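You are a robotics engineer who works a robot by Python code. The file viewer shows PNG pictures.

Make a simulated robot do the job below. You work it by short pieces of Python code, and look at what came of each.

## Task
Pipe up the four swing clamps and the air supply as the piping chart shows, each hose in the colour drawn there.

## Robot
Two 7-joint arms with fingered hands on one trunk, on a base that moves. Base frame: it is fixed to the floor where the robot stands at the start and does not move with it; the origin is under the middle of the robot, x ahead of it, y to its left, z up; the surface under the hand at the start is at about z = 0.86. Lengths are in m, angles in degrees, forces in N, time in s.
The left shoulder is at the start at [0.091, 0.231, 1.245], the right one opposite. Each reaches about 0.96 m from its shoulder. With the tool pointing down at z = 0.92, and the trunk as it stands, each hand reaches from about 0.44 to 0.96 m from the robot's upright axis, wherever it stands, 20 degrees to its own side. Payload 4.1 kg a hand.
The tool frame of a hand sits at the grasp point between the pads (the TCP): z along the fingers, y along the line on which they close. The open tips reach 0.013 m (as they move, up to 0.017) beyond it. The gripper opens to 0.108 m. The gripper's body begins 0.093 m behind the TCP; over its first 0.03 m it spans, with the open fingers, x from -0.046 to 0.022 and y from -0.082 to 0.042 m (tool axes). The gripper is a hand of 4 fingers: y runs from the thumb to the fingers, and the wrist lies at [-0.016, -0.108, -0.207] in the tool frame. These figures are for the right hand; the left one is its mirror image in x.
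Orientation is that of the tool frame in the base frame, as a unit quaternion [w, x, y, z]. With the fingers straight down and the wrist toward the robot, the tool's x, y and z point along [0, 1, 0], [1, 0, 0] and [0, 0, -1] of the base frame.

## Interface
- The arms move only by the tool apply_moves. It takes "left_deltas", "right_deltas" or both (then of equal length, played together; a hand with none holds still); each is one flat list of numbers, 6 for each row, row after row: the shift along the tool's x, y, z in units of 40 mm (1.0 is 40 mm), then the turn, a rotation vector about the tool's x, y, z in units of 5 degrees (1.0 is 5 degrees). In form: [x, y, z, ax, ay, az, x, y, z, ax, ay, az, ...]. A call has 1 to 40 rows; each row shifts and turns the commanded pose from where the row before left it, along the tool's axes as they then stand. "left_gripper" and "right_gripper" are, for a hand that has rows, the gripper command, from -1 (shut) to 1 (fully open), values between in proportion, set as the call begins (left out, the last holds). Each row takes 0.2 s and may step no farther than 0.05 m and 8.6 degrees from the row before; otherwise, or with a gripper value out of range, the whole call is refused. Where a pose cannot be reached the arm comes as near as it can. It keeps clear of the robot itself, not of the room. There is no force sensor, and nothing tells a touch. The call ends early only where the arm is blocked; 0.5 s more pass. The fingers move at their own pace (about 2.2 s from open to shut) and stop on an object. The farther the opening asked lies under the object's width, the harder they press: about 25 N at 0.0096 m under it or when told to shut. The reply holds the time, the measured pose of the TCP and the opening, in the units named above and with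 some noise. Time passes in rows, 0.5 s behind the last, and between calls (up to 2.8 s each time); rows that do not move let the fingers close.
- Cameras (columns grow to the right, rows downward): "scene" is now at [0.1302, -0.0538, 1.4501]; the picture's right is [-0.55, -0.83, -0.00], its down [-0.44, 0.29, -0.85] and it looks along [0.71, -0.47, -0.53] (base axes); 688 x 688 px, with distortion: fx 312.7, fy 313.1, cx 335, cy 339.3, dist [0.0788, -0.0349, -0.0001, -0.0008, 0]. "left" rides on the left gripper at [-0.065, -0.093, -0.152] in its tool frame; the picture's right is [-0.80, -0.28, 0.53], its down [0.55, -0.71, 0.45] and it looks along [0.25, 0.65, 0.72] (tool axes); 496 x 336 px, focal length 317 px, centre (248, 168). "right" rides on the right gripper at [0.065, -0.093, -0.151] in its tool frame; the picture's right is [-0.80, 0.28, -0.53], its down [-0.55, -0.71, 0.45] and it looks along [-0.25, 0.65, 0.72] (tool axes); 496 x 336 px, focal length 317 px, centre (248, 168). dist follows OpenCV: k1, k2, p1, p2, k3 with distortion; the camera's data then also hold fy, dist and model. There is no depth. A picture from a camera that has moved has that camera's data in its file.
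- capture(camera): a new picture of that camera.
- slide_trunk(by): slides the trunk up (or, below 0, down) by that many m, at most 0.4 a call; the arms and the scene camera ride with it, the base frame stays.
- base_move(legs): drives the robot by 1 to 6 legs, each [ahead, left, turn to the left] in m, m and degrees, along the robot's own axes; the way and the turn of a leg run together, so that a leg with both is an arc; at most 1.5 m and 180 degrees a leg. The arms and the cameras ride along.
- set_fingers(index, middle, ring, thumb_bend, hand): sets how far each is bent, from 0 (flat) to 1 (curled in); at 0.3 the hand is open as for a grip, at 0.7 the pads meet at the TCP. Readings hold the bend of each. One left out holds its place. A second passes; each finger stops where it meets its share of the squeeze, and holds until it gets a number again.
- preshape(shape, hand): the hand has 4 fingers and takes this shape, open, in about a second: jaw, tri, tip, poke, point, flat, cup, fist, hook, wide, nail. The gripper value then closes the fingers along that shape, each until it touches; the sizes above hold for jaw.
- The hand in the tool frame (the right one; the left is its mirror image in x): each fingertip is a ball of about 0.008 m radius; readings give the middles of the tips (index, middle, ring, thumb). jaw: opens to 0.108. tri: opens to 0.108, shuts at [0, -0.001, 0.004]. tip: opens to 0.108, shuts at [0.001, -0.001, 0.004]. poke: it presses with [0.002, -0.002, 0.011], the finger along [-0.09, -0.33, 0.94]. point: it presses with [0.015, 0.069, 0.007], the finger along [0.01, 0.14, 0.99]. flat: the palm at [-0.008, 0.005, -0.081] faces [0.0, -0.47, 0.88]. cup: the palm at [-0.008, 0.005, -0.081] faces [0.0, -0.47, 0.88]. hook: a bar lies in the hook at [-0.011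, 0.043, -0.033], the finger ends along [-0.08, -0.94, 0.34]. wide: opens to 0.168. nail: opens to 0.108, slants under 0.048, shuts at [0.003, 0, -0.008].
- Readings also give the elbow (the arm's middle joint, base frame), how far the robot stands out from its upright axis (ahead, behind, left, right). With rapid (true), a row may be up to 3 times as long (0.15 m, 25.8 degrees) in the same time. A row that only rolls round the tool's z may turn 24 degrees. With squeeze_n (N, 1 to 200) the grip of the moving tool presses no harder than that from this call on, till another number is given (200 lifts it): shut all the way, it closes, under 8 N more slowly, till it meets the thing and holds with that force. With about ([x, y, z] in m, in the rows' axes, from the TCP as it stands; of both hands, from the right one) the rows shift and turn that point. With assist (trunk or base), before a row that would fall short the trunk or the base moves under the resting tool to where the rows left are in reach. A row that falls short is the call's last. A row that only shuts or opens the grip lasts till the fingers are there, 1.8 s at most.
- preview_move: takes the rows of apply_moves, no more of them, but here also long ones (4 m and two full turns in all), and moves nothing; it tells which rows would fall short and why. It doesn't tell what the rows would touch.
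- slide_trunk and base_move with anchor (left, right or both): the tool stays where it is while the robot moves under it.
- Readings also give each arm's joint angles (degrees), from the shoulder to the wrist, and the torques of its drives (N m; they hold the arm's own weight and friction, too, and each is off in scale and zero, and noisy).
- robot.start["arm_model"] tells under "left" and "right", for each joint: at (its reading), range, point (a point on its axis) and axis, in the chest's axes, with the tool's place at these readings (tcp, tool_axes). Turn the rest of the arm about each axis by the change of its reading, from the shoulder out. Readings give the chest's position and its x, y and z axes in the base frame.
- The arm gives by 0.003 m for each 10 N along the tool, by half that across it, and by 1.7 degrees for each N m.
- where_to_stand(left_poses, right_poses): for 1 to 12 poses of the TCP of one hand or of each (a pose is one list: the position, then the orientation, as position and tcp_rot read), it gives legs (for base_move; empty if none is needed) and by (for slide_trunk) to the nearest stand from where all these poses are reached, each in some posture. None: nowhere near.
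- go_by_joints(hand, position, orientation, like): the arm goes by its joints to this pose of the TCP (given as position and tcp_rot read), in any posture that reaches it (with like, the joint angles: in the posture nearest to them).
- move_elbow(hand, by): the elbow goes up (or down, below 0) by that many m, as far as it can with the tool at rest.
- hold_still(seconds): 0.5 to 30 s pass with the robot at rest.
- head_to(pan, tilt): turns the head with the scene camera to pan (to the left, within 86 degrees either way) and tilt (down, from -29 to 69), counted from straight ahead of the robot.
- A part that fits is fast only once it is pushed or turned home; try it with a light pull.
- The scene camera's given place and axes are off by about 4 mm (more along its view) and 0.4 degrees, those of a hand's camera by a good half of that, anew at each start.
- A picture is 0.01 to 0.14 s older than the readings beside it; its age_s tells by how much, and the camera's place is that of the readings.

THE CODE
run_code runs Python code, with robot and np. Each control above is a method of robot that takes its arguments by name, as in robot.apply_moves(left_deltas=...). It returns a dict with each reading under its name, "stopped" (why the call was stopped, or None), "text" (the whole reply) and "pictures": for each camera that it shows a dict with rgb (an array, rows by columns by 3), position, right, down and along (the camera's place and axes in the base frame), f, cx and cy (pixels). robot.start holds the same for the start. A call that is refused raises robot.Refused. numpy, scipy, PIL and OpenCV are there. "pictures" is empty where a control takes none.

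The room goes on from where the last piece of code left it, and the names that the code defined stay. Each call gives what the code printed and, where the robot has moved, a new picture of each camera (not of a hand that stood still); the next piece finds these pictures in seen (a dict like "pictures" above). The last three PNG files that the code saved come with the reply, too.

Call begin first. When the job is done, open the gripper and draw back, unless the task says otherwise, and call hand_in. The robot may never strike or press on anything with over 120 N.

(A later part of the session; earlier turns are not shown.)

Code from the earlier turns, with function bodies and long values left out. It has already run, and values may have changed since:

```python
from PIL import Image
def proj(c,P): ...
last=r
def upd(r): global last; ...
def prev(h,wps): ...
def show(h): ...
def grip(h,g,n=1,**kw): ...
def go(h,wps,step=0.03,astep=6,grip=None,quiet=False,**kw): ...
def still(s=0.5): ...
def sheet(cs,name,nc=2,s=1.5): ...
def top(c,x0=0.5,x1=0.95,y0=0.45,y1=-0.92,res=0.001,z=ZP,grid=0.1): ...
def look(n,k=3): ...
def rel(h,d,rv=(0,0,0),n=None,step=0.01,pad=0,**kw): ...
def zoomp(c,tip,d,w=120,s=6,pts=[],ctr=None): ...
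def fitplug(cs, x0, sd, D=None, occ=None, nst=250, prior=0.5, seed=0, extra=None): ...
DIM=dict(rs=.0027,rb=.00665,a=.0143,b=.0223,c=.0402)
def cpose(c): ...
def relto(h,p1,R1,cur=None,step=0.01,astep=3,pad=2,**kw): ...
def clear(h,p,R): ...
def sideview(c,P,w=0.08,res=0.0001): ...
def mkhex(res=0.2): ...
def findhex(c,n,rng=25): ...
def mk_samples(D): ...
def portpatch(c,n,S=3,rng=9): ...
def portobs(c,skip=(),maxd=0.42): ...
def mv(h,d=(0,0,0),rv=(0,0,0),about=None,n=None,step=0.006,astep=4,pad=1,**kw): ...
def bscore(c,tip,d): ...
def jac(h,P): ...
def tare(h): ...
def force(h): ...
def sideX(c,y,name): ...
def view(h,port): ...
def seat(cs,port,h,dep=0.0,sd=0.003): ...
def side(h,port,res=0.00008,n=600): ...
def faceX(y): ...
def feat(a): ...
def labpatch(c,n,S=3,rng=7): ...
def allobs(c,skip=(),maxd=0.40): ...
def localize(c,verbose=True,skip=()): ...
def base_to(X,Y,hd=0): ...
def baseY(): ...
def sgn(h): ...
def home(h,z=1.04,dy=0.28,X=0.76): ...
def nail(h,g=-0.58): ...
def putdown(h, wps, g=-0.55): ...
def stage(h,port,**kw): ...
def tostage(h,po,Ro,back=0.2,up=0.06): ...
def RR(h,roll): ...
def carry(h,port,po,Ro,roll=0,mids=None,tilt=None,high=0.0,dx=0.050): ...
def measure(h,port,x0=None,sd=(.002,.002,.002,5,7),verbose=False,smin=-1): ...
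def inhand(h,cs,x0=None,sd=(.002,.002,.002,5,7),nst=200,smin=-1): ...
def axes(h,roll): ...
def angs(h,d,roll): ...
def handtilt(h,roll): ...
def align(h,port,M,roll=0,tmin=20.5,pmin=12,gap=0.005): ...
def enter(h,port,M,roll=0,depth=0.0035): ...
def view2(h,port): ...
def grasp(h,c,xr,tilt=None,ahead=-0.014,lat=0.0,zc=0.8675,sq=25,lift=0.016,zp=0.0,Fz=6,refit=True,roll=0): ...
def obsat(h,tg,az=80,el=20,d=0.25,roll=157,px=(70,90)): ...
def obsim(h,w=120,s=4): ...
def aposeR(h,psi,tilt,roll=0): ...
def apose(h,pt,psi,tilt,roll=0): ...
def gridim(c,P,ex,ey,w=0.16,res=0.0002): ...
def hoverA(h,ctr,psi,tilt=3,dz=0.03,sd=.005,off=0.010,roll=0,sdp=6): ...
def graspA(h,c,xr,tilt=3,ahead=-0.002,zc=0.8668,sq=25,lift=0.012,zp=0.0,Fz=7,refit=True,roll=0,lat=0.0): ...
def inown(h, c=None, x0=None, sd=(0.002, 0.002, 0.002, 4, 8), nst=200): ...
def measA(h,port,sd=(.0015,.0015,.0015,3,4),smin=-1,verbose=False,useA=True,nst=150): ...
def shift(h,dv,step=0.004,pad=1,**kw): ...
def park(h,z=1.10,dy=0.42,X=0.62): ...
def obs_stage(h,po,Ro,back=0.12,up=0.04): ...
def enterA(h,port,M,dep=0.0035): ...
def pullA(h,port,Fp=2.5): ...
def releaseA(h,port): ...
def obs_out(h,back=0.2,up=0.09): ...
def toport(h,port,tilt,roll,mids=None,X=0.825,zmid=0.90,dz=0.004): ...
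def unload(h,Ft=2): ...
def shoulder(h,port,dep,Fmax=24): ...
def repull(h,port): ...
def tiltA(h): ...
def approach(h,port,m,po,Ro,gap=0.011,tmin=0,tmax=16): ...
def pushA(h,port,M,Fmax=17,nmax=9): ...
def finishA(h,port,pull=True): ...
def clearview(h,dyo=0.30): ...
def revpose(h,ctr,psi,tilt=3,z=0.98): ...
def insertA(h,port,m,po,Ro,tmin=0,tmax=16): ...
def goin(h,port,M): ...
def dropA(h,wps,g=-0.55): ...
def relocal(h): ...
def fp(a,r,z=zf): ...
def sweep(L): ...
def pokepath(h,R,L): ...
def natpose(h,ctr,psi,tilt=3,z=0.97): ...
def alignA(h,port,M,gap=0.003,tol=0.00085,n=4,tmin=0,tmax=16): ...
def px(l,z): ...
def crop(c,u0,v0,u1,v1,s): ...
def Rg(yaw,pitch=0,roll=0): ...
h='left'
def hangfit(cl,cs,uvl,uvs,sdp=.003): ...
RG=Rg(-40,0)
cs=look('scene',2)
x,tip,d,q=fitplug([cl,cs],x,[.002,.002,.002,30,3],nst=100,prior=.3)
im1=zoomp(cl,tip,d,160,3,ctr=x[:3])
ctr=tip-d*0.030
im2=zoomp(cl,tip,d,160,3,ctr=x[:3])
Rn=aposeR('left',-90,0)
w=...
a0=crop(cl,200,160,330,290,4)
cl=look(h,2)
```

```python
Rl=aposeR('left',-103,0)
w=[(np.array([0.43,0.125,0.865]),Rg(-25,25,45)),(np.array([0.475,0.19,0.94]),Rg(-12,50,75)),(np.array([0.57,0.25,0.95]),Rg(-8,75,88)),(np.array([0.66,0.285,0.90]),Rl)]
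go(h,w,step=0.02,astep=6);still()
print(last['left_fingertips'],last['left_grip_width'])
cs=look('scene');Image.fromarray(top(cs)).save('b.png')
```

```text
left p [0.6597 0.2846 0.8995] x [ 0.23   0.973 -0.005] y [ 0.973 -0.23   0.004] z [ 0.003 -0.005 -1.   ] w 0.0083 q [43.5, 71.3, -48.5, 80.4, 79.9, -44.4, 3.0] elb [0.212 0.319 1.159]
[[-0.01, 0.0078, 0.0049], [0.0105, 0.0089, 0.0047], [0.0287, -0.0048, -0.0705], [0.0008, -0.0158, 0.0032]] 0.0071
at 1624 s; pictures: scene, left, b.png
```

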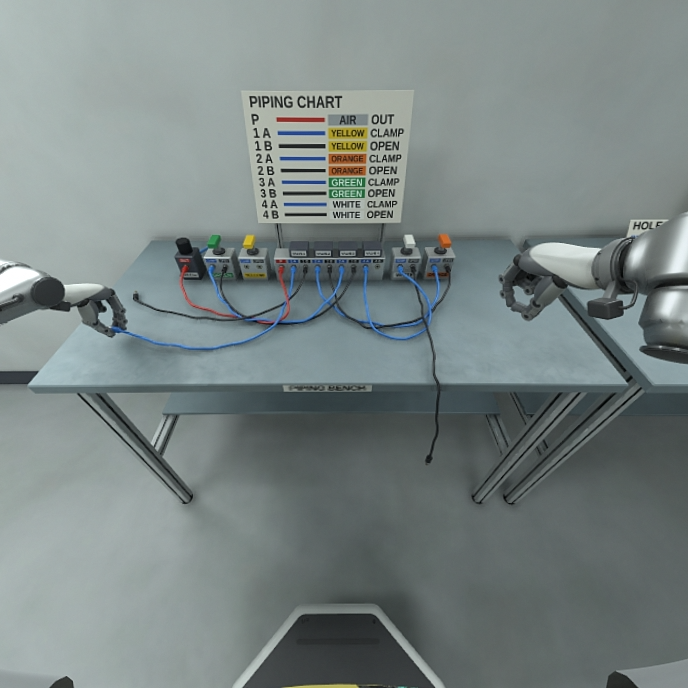

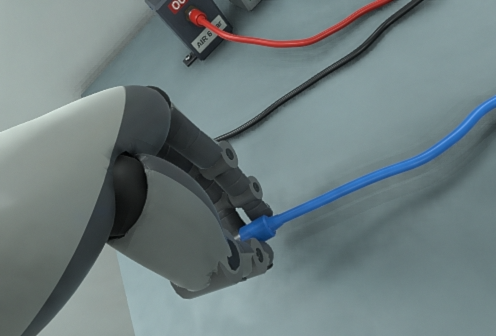

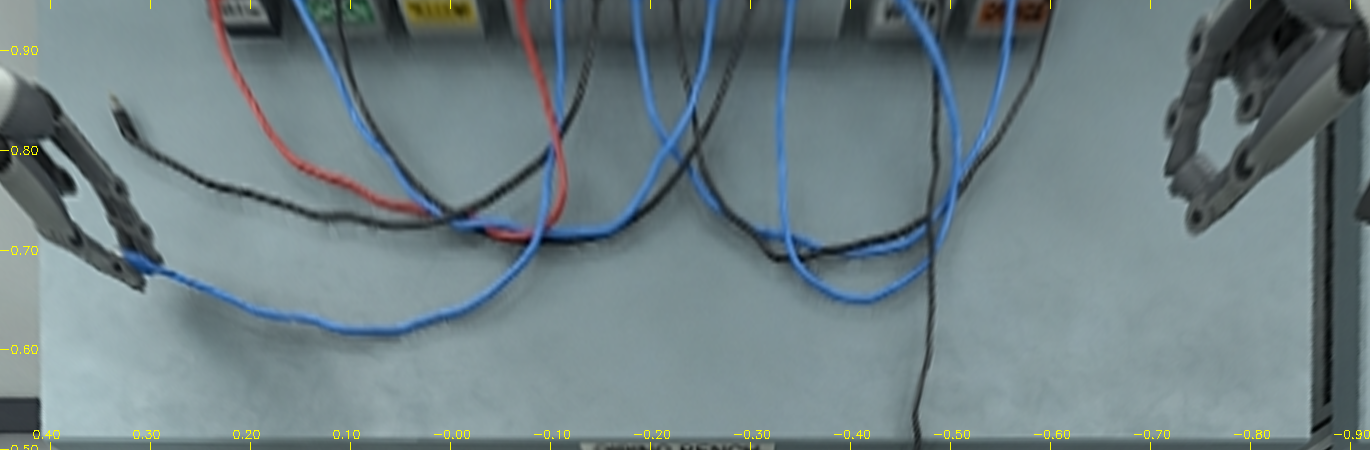

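```python
tare(h)
go(h,[(np.array([0.66,0.285,0.877]),Rl)],step=0.006);print(force(h))
grip(h,-0.45,3,squeeze_n=5);rel(h,[0,0,0.06],step=0.012)
go(h,[(np.array([0.55,0.22,1.02]),Rl),(np.array([0.42,0.14,1.03]),Rg(-35,45,45))],step=0.035)
cs=look('scene');Image.fromarray(top(cs)).save('b.png')
base_to(-0.05,-0.76)
cs=look('scene');Pk=np.array([0.4391,-0.4757,0.6599]);print(proj(cs,Pk))
```

```text
left p [0.6589 0.2847 0.8769] x [ 0.219  0.976 -0.006] y [ 0.976 -0.219 -0.001] z [-0.002 -0.006 -1.   ] w 0.0072 q [42.6, 69.5, -49.1, 78.8, 78.5, -43.2, 3.3] elb [0.214 0.319 1.145]
[-0.6  0.1  0. ]
left w 0.0287 [-0.0085, 0.0215, 0.0047] [0.0011, -0.0246, 0.0032] [0.59, 0.59, 0.95, 0.59]
left p [0.4195 0.1412 1.0313] x [ 0.001  0.868 -0.497] y [0.815 0.287 0.503] z [ 0.579 -0.405 -0.707] w 0.0286 q [-39.6, 82.2, 5.9, 131.5, -37.2, -21.6, 140.9] elb [-0.076  0.365  1.191]
base [-0.0499 -0.7676] 0.4
[219.0909 460.306 ]
at 1636 s; pictures: scene, right, left, b.png
```

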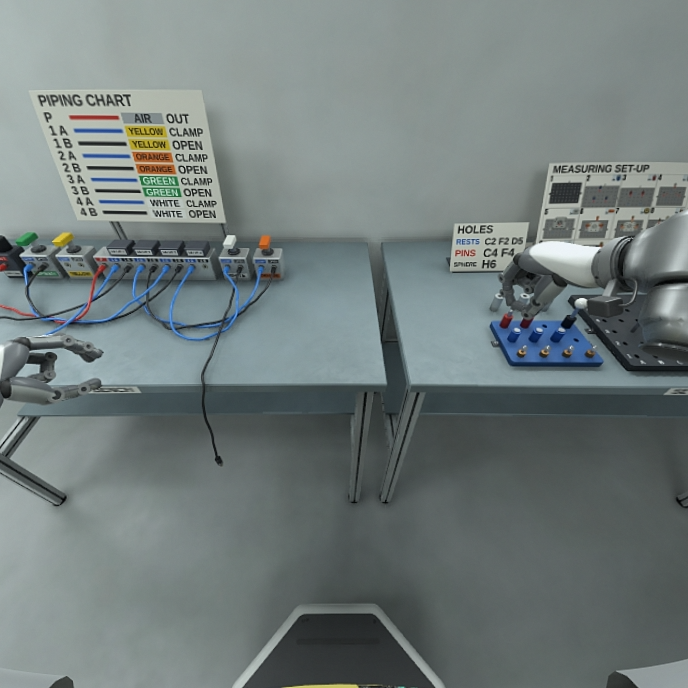

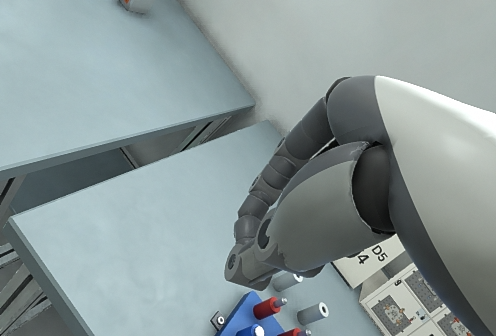

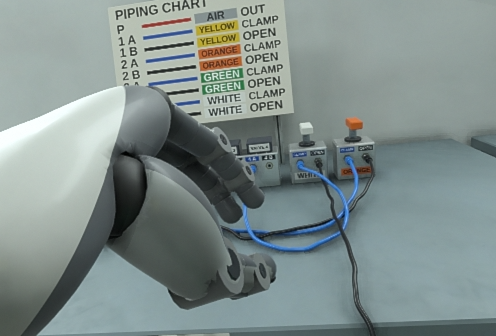

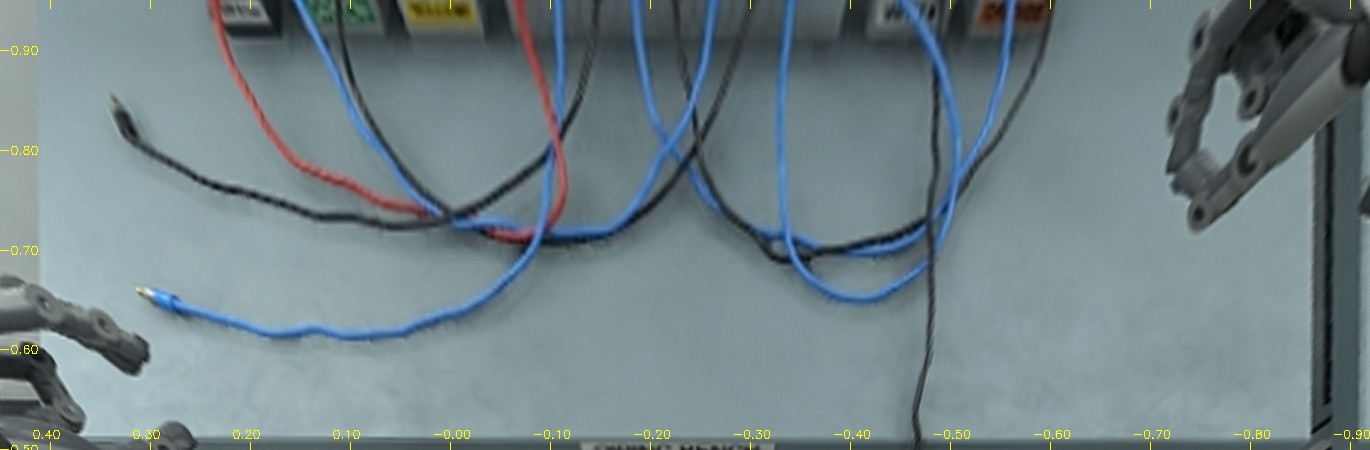

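```python
grip(h,-0.2,1,squeeze_n=8)
RG=Rg(-40,8);pre=Pk-RG[:,2]*0.08
w=[(np.array([0.38,-0.41,0.90]),Rg(-40,20,15)),(pre,RG)]
t=prev(h,w)['text'];print(t)
if t.startswith('every'):
    go(h,w,step=0.03);still()
    cl=look(h);cs=look('scene')
    x,tip,d=hangfit(cl,cs,proj(cl,Pk),proj(cs,Pk),sdp=.006)
```

```text
left w 0.0405 [-0.0086, 0.0286, 0.0055] [0.002, -0.0301, 0.0039] [0.54, 0.54, 0.95, 0.55]
every row is in reach
left fingertips at the last pose, as now bent (base frame): [[0.229, -0.525, 0.678], [0.228, -0.523, 0.661], [0.164, -0.482, 0.652], [0.176, -0.551, 0.668]]
left p [ 0.38   -0.4277  0.6702] x [-0.103  0.092 -0.99 ] y [0.645 0.765 0.004] z [ 0.758 -0.638 -0.138] w 0.0409 q [-21.9, 1.0, 10.4, 77.1, -36.3, 34.1, 120.6] elb [-0.099 -0.518  0.851]
[ 0.4391 -0.4757  0.6599] [array([ 0., -0.]), array([-0.,  0.])]
[  0.4395  -0.4747   0.663  141.9146 -88.8482] [-0.0158  0.0124 -0.9998] [np.float64(0.32), np.float64(0.49)]
at 1642 s; pictures: scene, left, a.png
```

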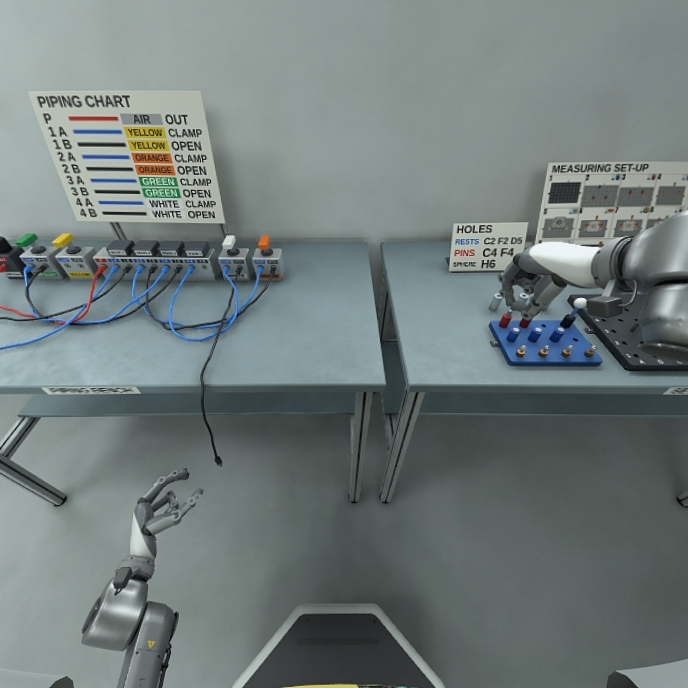

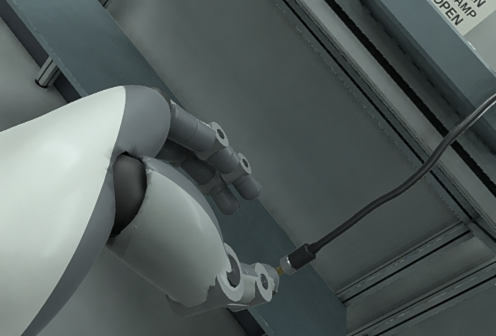

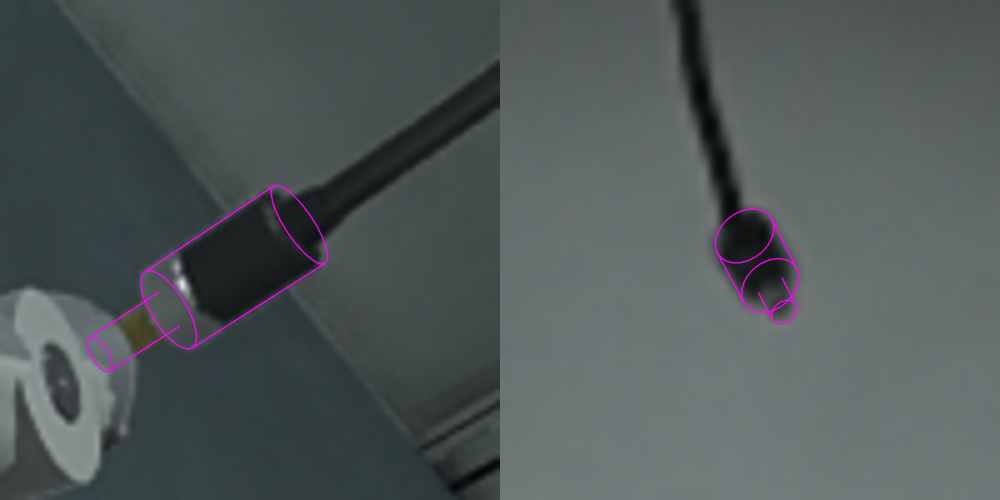

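```python
RG=Rg(-40,0);ctr=tip-d*0.0275
cl=look(h,2)
relto(h,ctr-RG[:,2]*0.035,RG,cpose(cl),step=0.015,pad=2)
cl=look(h,2);cs=look('scene',2);x,tip,d,q=fitplug([cl,cs],x,[.002,.002,.002,30,3],nst=100,prior=.3);print(x,d,q)
im1=zoomp(cl,tip,d,160,3,ctr=x[:3])
ctr=tip-d*0.0275
relto(h,ctr-RG[:,2]*0.003,RG,cpose(cl),step=0.01,pad=2)
cl=look(h,2);im2=zoomp(cl,tip,d,160,3,ctr=x[:3]);show(h)
grip(h,-1,6,squeeze_n=6);upd(robot.apply_moves(left_deltas=[0.]*6,left_gripper=-1,squeeze_n=10))
print(last['left_fingertips'],last['left_grip_width'])
cl=look(h,2);im3=zoomp(cl,tip,d,160,3,ctr=x[:3])
Image.fromarray(np.hstack([im1,im2,im3])).save('a.png')
if last['left_grip_width']>0.004:
    go(h,[(np.array([0.415,-0.445,0.75]),Rg(-35,10,15))],step=0.015);still();print(last['left_grip_width'])
```

```text
[  0.4394  -0.4747   0.6633 118.6131 -88.729 ] [-0.0106  0.0195 -0.9998] [np.float64(0.37), np.float64(0.48)]
left p [ 0.4373 -0.4705  0.6579] x [ 0.004 -0.003 -1.   ] y [ 0.644  0.765 -0.   ] z [ 0.765 -0.644  0.005] w 0.0409 q [-12.9, -1.6, 8.0, 66.4, -24.9, 39.2, 110.6] elb [-0.036 -0.538  0.838]
left w 0.0107 [-0.01, 0.01, 0.0041] [0.0003, -0.0154, 0.003] [0.68, 0.69, 1.0, 0.64]
[[-0.0094, 0.0097, 0.004], [0.0087, 0.0087, 0.004], [0.0262, -0.0055, -0.0714], [-0.0001, -0.0152, 0.003]] 0.0099
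left p [ 0.4144 -0.4456  0.7515] x [ 0.014  0.311 -0.95 ] y [0.592 0.764 0.259] z [ 0.806 -0.566 -0.173] w 0.0099 q [-23.1, -1.0, 6.6, 91.8, -31.8, 25.1, 104.4] elb [-0.107 -0.536  0.851]
0.0099
at 1650 s; pictures: scene, left, a.png
```

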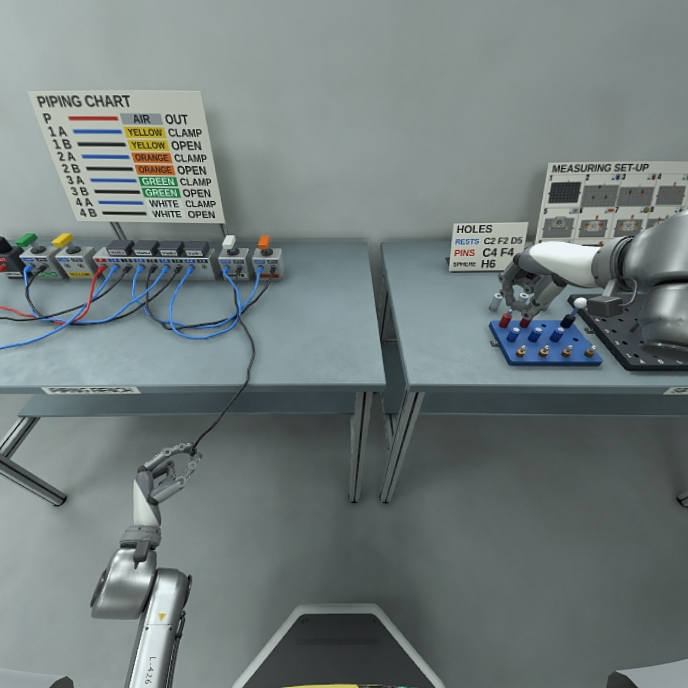

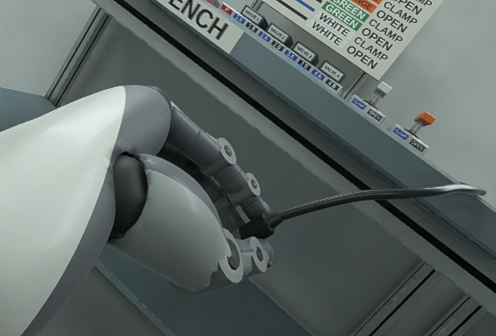

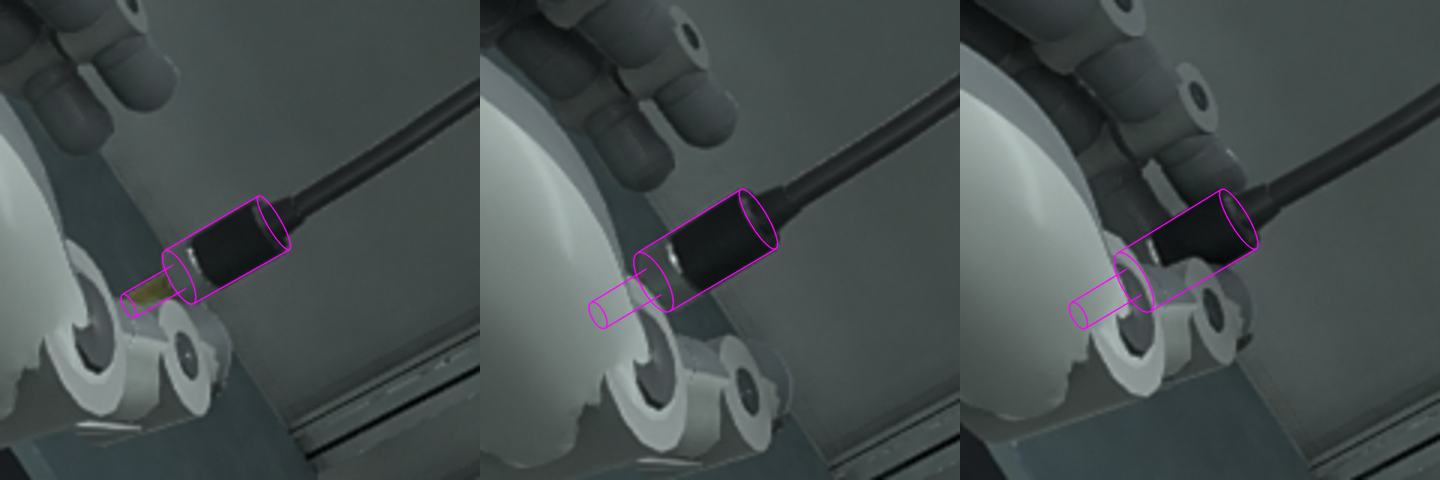

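```python
Rl=aposeR('left',-100,0)
w=[(np.array([0.41,-0.37,0.86]),Rg(-20,25,45)),(np.array([0.44,-0.27,0.94]),Rg(0,50,75)),(np.array([0.54,-0.17,0.95]),Rg(0,75,88)),(np.array([0.62,-0.115,0.895]),Rl)]
t=prev(h,w)['text'];print(t)
if t.startswith('every'):
    go(h,w,step=0.02,astep=6);still()
    print(last['left_fingertips'],last['left_grip_width'])
    cs=look('scene');Image.fromarray(top(cs)).save('b.png')
```

```text
every row is in reach
left fingertips at the last pose, as now bent (base frame): [[0.542, -0.34, 0.89], [0.551, -0.324, 0.89], [0.547, -0.301, 0.965], [0.525, -0.319, 0.891]]
left p [ 0.6192 -0.1135  0.895 ] x [0.17  0.986 0.   ] y [ 0.986 -0.17   0.   ] z [ 0.  0. -1.] w 0.0093 q [63.4, 79.9, -86.0, 66.6, 120.5, -31.3, -23.8] elb [ 0.22  -0.192  1.241]
[[-0.0094, 0.0097, 0.004], [0.0087, 0.0089, 0.0041], [0.0262, -0.0055, -0.0714], [-0.0001, -0.0152, 0.003]] 0.0093
at 1658 s; pictures: scene, left, b.png
```

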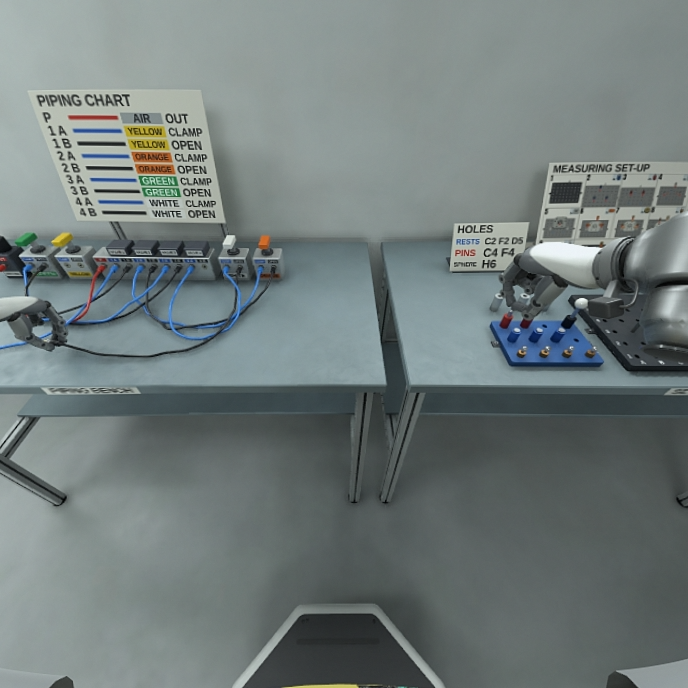

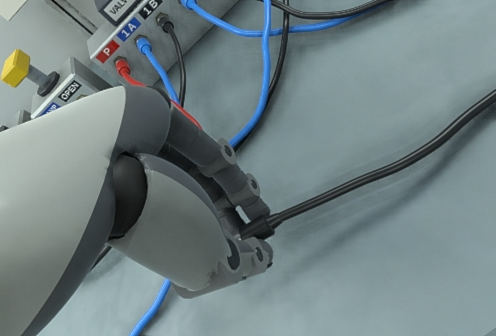

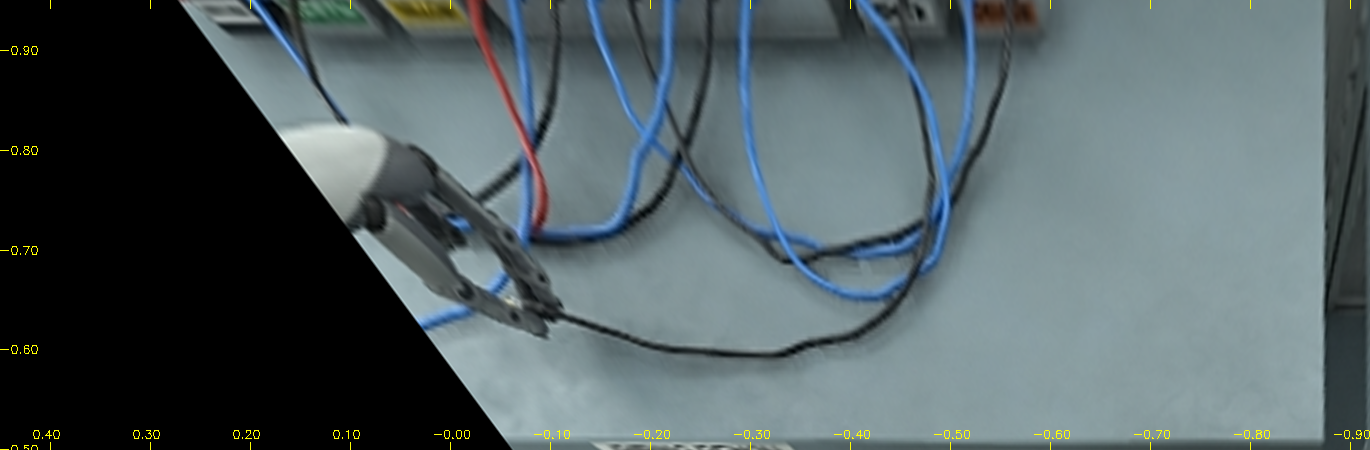

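```python
tare(h)
go(h,[(np.array([0.622,-0.118,0.8765]),Rl)],step=0.006);print(force(h))
grip(h,-0.45,3,squeeze_n=5);rel(h,[0,0,0.06],step=0.012)
go(h,[(np.array([0.58,-0.20,1.04]),Rl)],step=0.035)
upd(robot.preshape(shape='nail',hand=h));grip(h,-1,1,squeeze_n=5)
home('left',z=1.08,dy=0.36,X=0.52)
base_to(0.15,-0.22)
cs=look('scene');Image.fromarray(top(cs)).save('b.png')
```

```text
left p [ 0.6201 -0.1194  0.8751] x [ 0.177  0.984 -0.002] y [ 0.984 -0.177 -0.001] z [-0.001 -0.002 -1.   ] w 0.0092 q [61.5, 78.2, -85.0, 65.3, 120.8, -30.6, -25.0] elb [ 0.226 -0.192  1.229]
[-0.4  0.1  0.1]
left w 0.0304 [-0.0098, 0.0218, 0.0042] [0.0014, -0.024, 0.0024] [0.59, 0.59, 0.95, 0.59]
left p [ 0.5797 -0.1983  1.038 ] x [0.177 0.984 0.   ] y [ 0.984 -0.177  0.   ] z [ 0.  0. -1.] w 0.0304 q [77.9, 96.2, -89.8, 98.3, 97.5, -36.7, 8.3] elb [ 0.138 -0.173  1.328]
left w 0.0 [-0.0027, 0.005, -0.0075] [-0.0027, -0.0078, -0.0091] [0.74, 0.93, 0.95, 0.29]
left p [ 0.5187 -0.4065  1.08  ] x [0.407 0.907 0.106] y [ 0.876 -0.421  0.234] z [ 0.257 -0.002 -0.967] w 0.0 q [20.1, 89.1, -20.3, 134.0, 56.7, -47.3, 36.0] elb [ 0.095 -0.152  1.229]
base [ 0.1499 -0.2231] 0.4
at 1677 s; pictures: scene, right, left, b.png
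```

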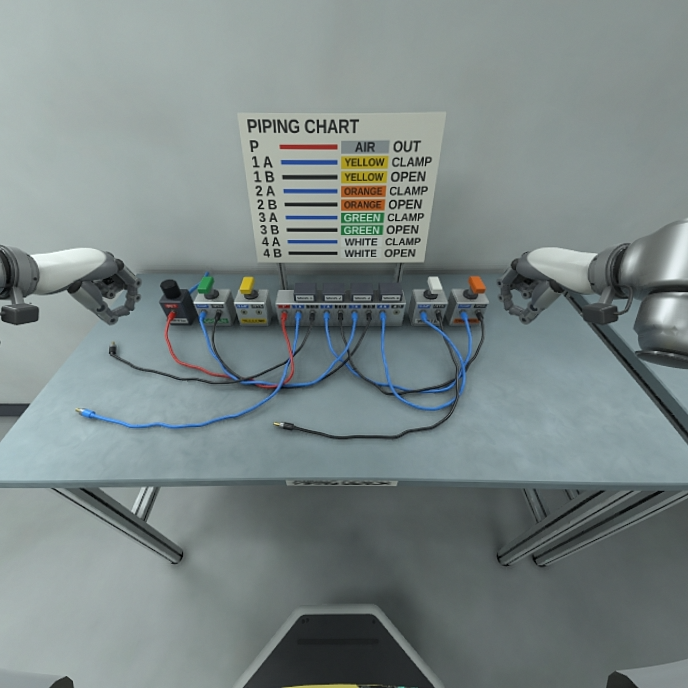

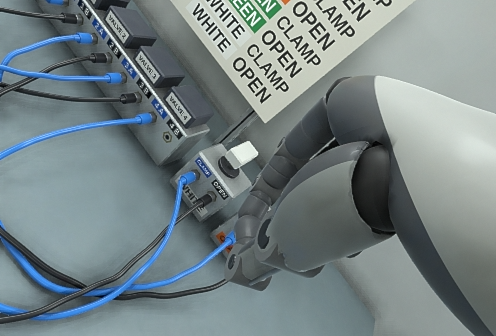

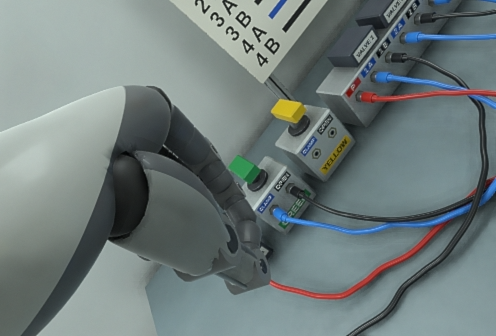

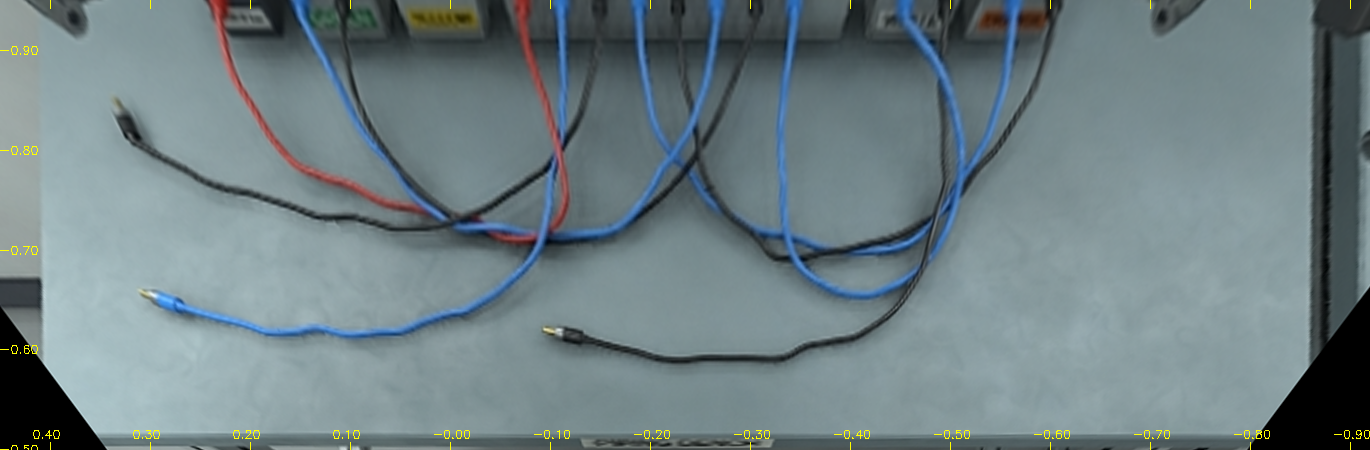

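```python
h='right';port='4B'
natpose(h,[0.615,-0.122],80,z=1.0)
nail(h)
c,xr=hoverA(h,[0.615,-0.122],80,tilt=8)
po,Ro=stage(h,port)
print(prev(h,[apose(h,[0.615,-0.122,0.868],80,8),apose(h,[0.68,-0.15,0.92],60,7,4),apose(h,[0.76,-0.24,0.96],30,9,10),apose(h,[0.805,-0.35,0.955],8,10,14),apose(h,[0.83,-0.372,0.92],0,11,17),apose(h,[0.895,-0.372,0.911],0,11,17)])['text'])
```

```text
(np.float64(0.0), array([ 111.,   20.,  -96.,  109., -111.,   80.,  -52.]), np.float64(35.0), array([ 0.6 , -0.39,  1.38])) 0.122
right p [ 0.6153 -0.1244  0.9916] x [0.174 0.983 0.05 ] y [ 0.985 -0.174 -0.004] z [ 0.005  0.05  -0.999] w 0.0 q [110.9, 19.7, -95.4, 109.4, -110.7, 80.5, -51.6] elb [ 0.598 -0.399  1.377]
right w 0.0223 [0.0017, 0.0187, -0.0071] [0.0008, -0.0202, -0.009] [0.7, 0.93, 0.95, 0.29]
right p [ 0.6064 -0.1214  0.8896] x [0.172 0.975 0.142] y [ 0.985 -0.174  0.005] z [ 0.029  0.139 -0.99 ] w 0.0223 q [101.3, 13.5, -102.2, 109.8, -125.9, 78.6, -38.9] elb [ 0.614 -0.377  1.298]
[ 0.6148 -0.1221  0.868  77.5923  0.    ] [np.float64(0.39)]
obs [ 0.7707 -0.3223  0.9751] [0.025 0.053 0.134] (np.float64(0.0), array([ 47.,  30., -58.,  77., -53.,  41., -66.]), np.float64(53.0)) 0.082
every row is in reach
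right fingertips at the last pose, as now bent (base frame): [[0.698, -0.684, 0.904], [0.683, -0.667, 0.95], [0.666, -0.66, 0.956], [0.709, -0.648, 0.917]]
at 1685 s; pictures: scene, right, a.png
```

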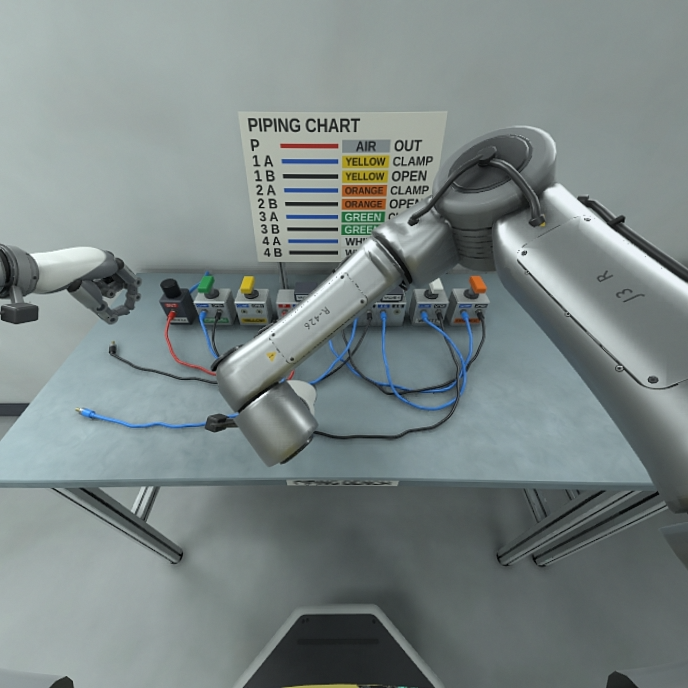

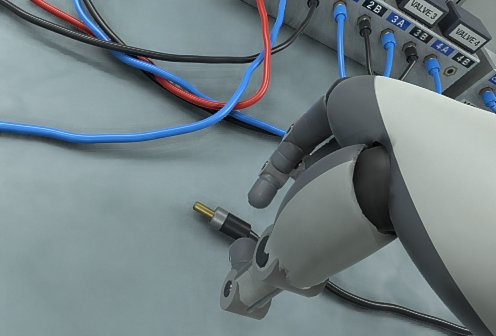

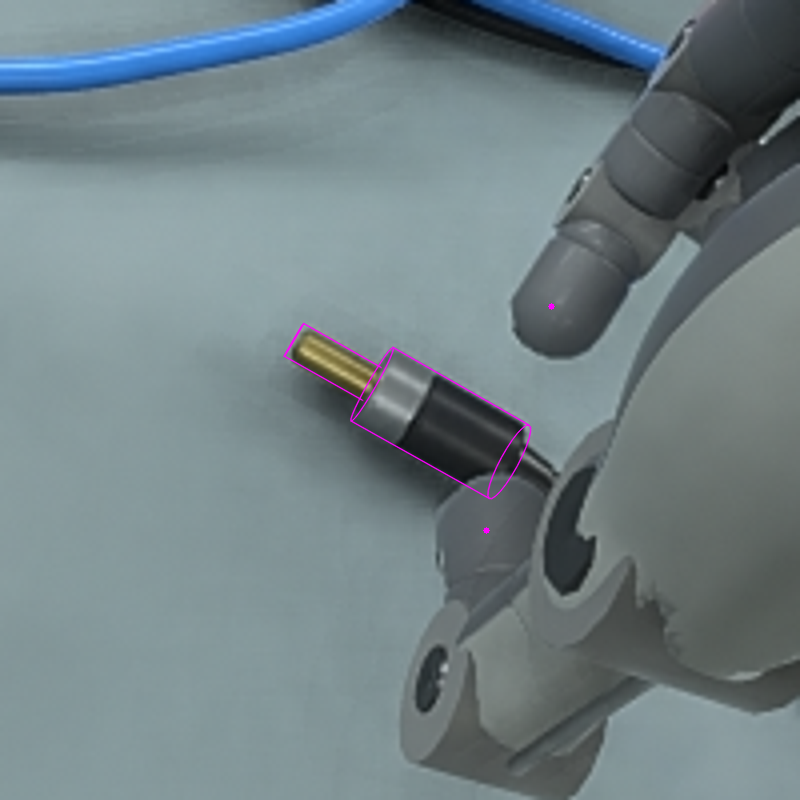

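```python
ims=graspA(h,c,xr,tilt=8,sq=14,lift=0.015,ahead=-0.002,Fz=8)
sheet(ims,'a.png')
if last[h+'_grip_width']>0.008:
    m=toport(h,port,11,17,mids=[(0.68,-0.14,0.92,58),(0.765,-0.22,0.96,32),(0.805,-0.31,0.965,12),(0.815,-0.366,0.955,2)],X=0.83,dz=0.01)
```

```text
refit [ 1.6 -1.1  0. ] [np.float64(0.39)]
F [-1.2  0.8 -8.1] [ 0.6152 -0.1258  0.8682]
right w 0.0125 [0.0024, 0.0146, -0.0079] [0.0023, -0.0137, -0.0094] [0.72, 0.95, 0.97, 0.3]
[ 0.616  -0.1252  0.8604] idx [ 0.6287 -0.1263  0.8685] th [ 0.6052 -0.1225  0.8699] w 0.0107 [0.0028, 0.0126, -0.0078] [0.0016, -0.0111, -0.0093] [17.3  7.4  6.4 -1.8  0.5 -0.1 -0.2]
[ 0.6155 -0.1246  0.8723] idx [ 0.6276 -0.1277  0.8806] th [ 0.6026 -0.122   0.8803] w 0.0104 [0.0007, 0.0125, -0.0083] [0.0009, -0.0132, -0.0079] [18.3  8.1  6.8 -2.1  0.3  0.2 -0.3]
right p [ 0.8273 -0.3709  0.912 ] x [ 0.981 -0.059  0.185] y [-0.003 -0.957 -0.29 ] z [ 0.194  0.284 -0.939] w 0.011 q [88.2, 42.1, -96.3, 78.6, -99.5, 80.4, -27.9] elb [ 0.602 -0.581  1.273]
right [('4B', 0.95, 0.4), ('L4A', 0.92, 0.2), ('L4B', 0.94, 0.1), ('LWC', 0.87, 0.4)] [-1.2 -3.1 -0.4 -2.   0.7  1.8]
t 1694.2 w 0.0110 psi -4.7 pit 7.5 [0.45] s 0.0341 axis off(tool) [-0.   0.3 -0. ] rel pitch -2.5 yaw 2.2
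at 1695 s; pictures: scene, right, a.png, b.png
```

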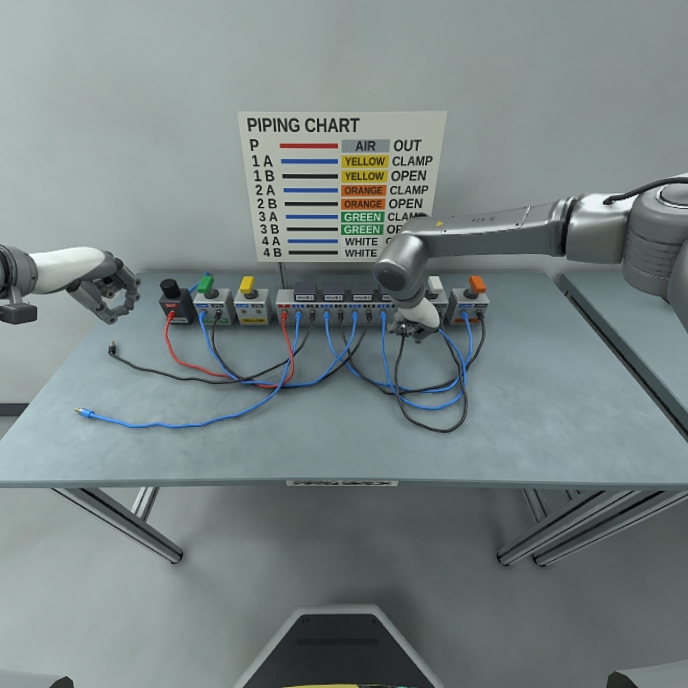

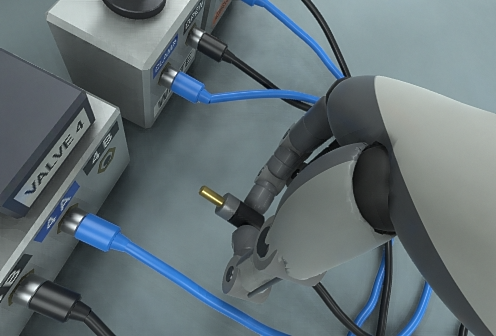

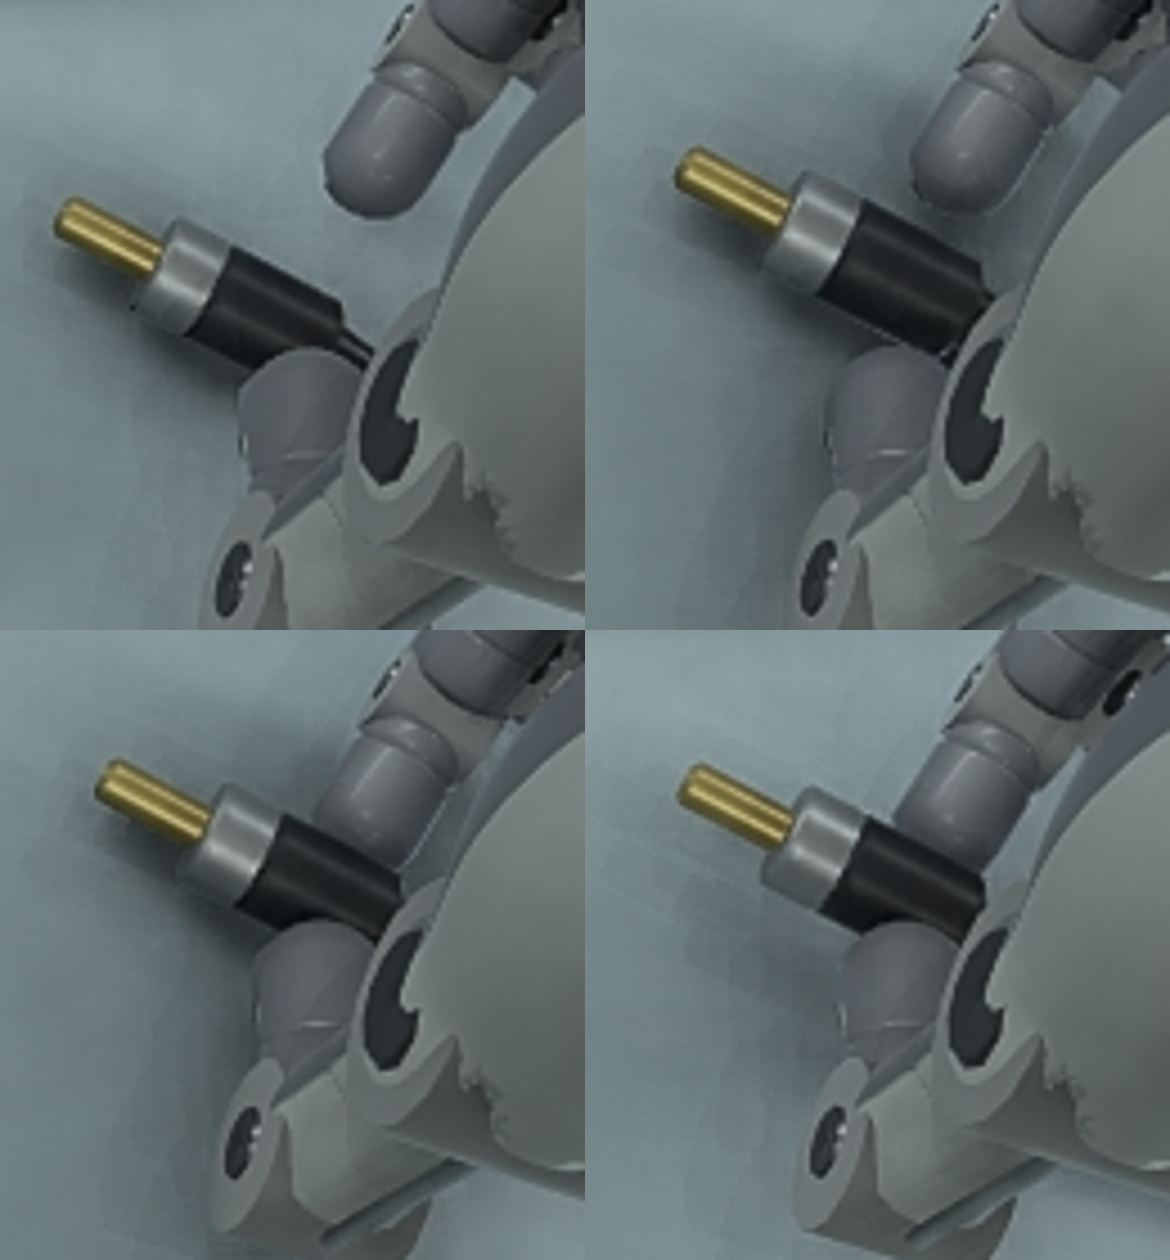

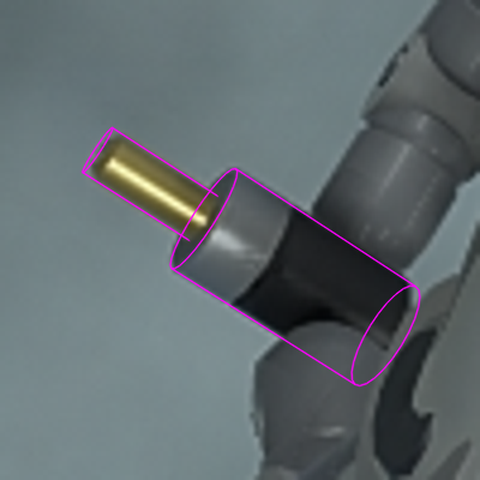

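```python
m=relocal(h); M=insertA(h,port,m,po,Ro,tmin=9.5)
```

```text
right [('4B', 0.94, 0.4), ('L4A', 0.91, 0.1), ('L4B', 0.94, 0.0), ('LWC', 0.83, 0.4)] [-0.6 -2.2 -0.2 -0.8  0.8  1.3]
t 1694.2 w 0.0110 psi -7.3 pit 13.8 [0.46] s 0.0346 axis off(tool) [-0.   0.2 -0.1] rel pitch 4.4 yaw 2.5
left p [ 0.7601 -0.2005  1.0146] x [-0.969 -0.082  0.232] y [-0.191 -0.346 -0.919] z [ 0.156 -0.935  0.32 ] w 0.0 q [39.8, 43.7, -47.7, 87.0, -51.6, 50.2, -65.6] elb [0.471 0.239 1.028]
t 1705.1 w 0.0084 ERR [-10.3  -1.1  -1. ] psi -3.1 pit 13.1 [0.31 0.41] s 0.0336 off [0.2 0.6 3.3] rel p 4.9 y 4.0 lm 2
t 1706.4 w 0.0085 ERR [-5.2  1.1 -0.6] psi -0.6 pit 12.7 [0.31 0.42] s 0.0336 off [0.3 0.7 3.7] rel p 4.7 y 4.0 lm 2
t 1707.5 w 0.0085 ERR [-3.3 -0.  -1.2] psi -0.7 pit 10.9 [0.31 0.43] s 0.0337 off [0.2 0.4 4.6] rel p 3.0 y 4.7 lm 2
t 1708.7 w 0.0082 ERR [-3.2 -0.2 -1.6] psi -0.6 pit 10.5 [0.31 0.43] s 0.0338 off [0.2 0.6 4.7] rel p 2.5 y 4.8 lm 2
t 1709.8 w 0.0090 ERR [-2.7 -0.7 -1. ] psi -0.7 pit 10.5 [0.27 0.43] s 0.0340 off [0.2 0.8 5.6] rel p 2.6 y 4.8 lm 2
tilt 9.6
enter F [1.6 0.8 0.2] [ 5.7 -0.7  1.5]
t 1711.5 w 0.0083 ERR [ 2.4 -0.1  0.3] psi -1.5 pit 10.9 [0.31 0.41] s 0.0337 off [0.2 0.9 5.1] rel p 3.3 y 5.4 lm 2
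 push F [3.8 1.8 1.6] to go 7.7 [-1.  3.] 0.0059
 push F [9.7 2.3 1.4] to go 5.8 [-1.7  3.1] 0.0059
 push F [13.9  2.7  0.1] to go 3.8 [-2.   3.9] 0.006
 push F [17.7  2.6 -1.2] to go 3.0 [-2.1  2.3] 0.0059
 push F [11.7  2.  -0.2] to go -0.7 [-1.1  3.3] 0.0059
 push F [16.9  2.  -1.6] to go -0.9 [-0.9  3.4] 0.0059
at 1717 s; pictures: scene, right, left, a.png, b.png
```

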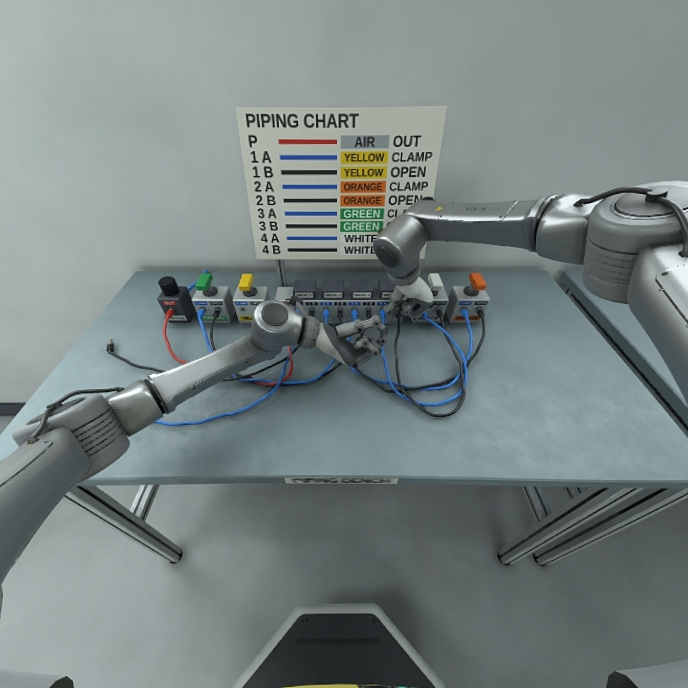

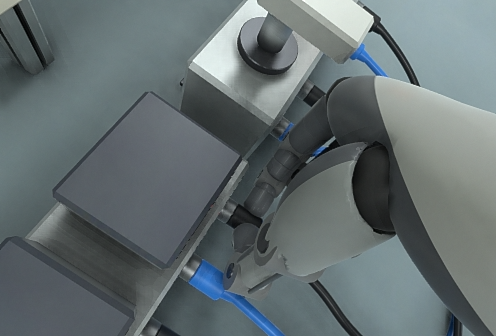

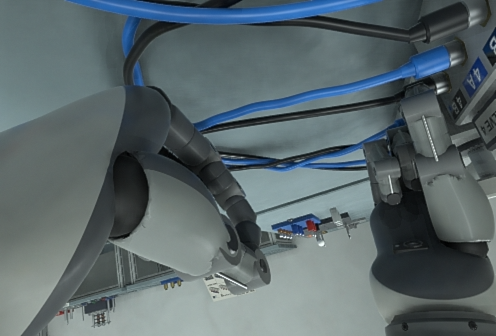

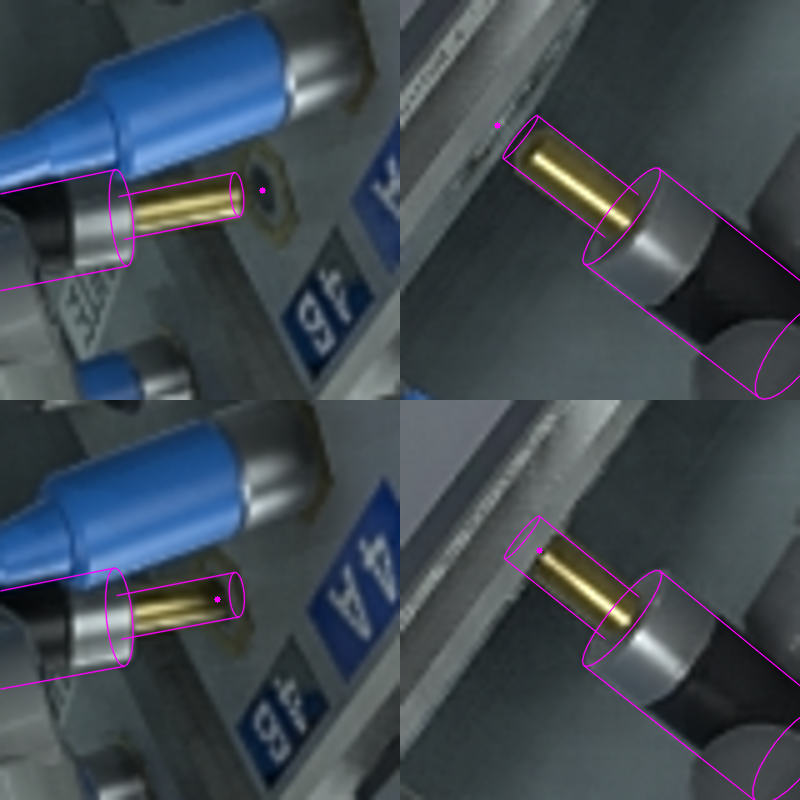

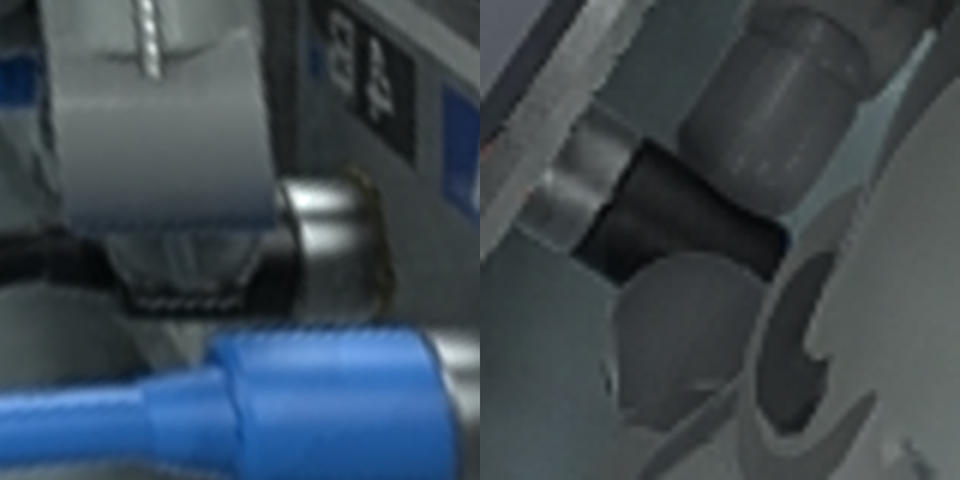

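```python
finishA(h,port)
c=clearview(h,dyo=0.3)
base_to(0.15,0.17)
cs=look('scene');Image.fromarray(top(cs)).save('b.png')
```

```text
pull F [ 9.5  1.  -1.6] [-0.1  0.1  0. ]
 pull F [-2.4  0.5 -0.1] [-0.3  0.   0.2]
 pull F [-5.5  0.  -0.5] [-1.2 -0.8  1. ]
held True
right w 0.0204 [0.0019, 0.0178, -0.0084] [-0.0001, -0.0187, -0.0095] [0.71, 0.94, 0.96, 0.29]
gap 0.1 mm psi -0.5 pit -0.1 [0.43] [-17.3   0.1  -0.7]
Traceback (most recent call last):
  File "code205", line 2, in <module>
    c=clearview(h,dyo=0.3)
  File "code121", line 7, in clearview
    home(h,z=1.08,dy=0.36,X=0.72)
    ~~~~^^^^^^^^^^^^^^^^^^^^^^^^^
  File "code68", line 14, in home
    gj(h,p,R,like=ik(h,p,R,q0=QN)[1])
    ~~^^^^^^^^^^^^^^^^^^^^^^^^^^^^^^^
  File "code9", line 20, in gj
    r=upd(robot.go_by_joints(**a));show(h);return r
          ~~~~~~~~~~~~~~~~~~^^^^^
Refused: it found no way there; nothing moved
at 1728 s; pictures: scene, right, left, a.png
```

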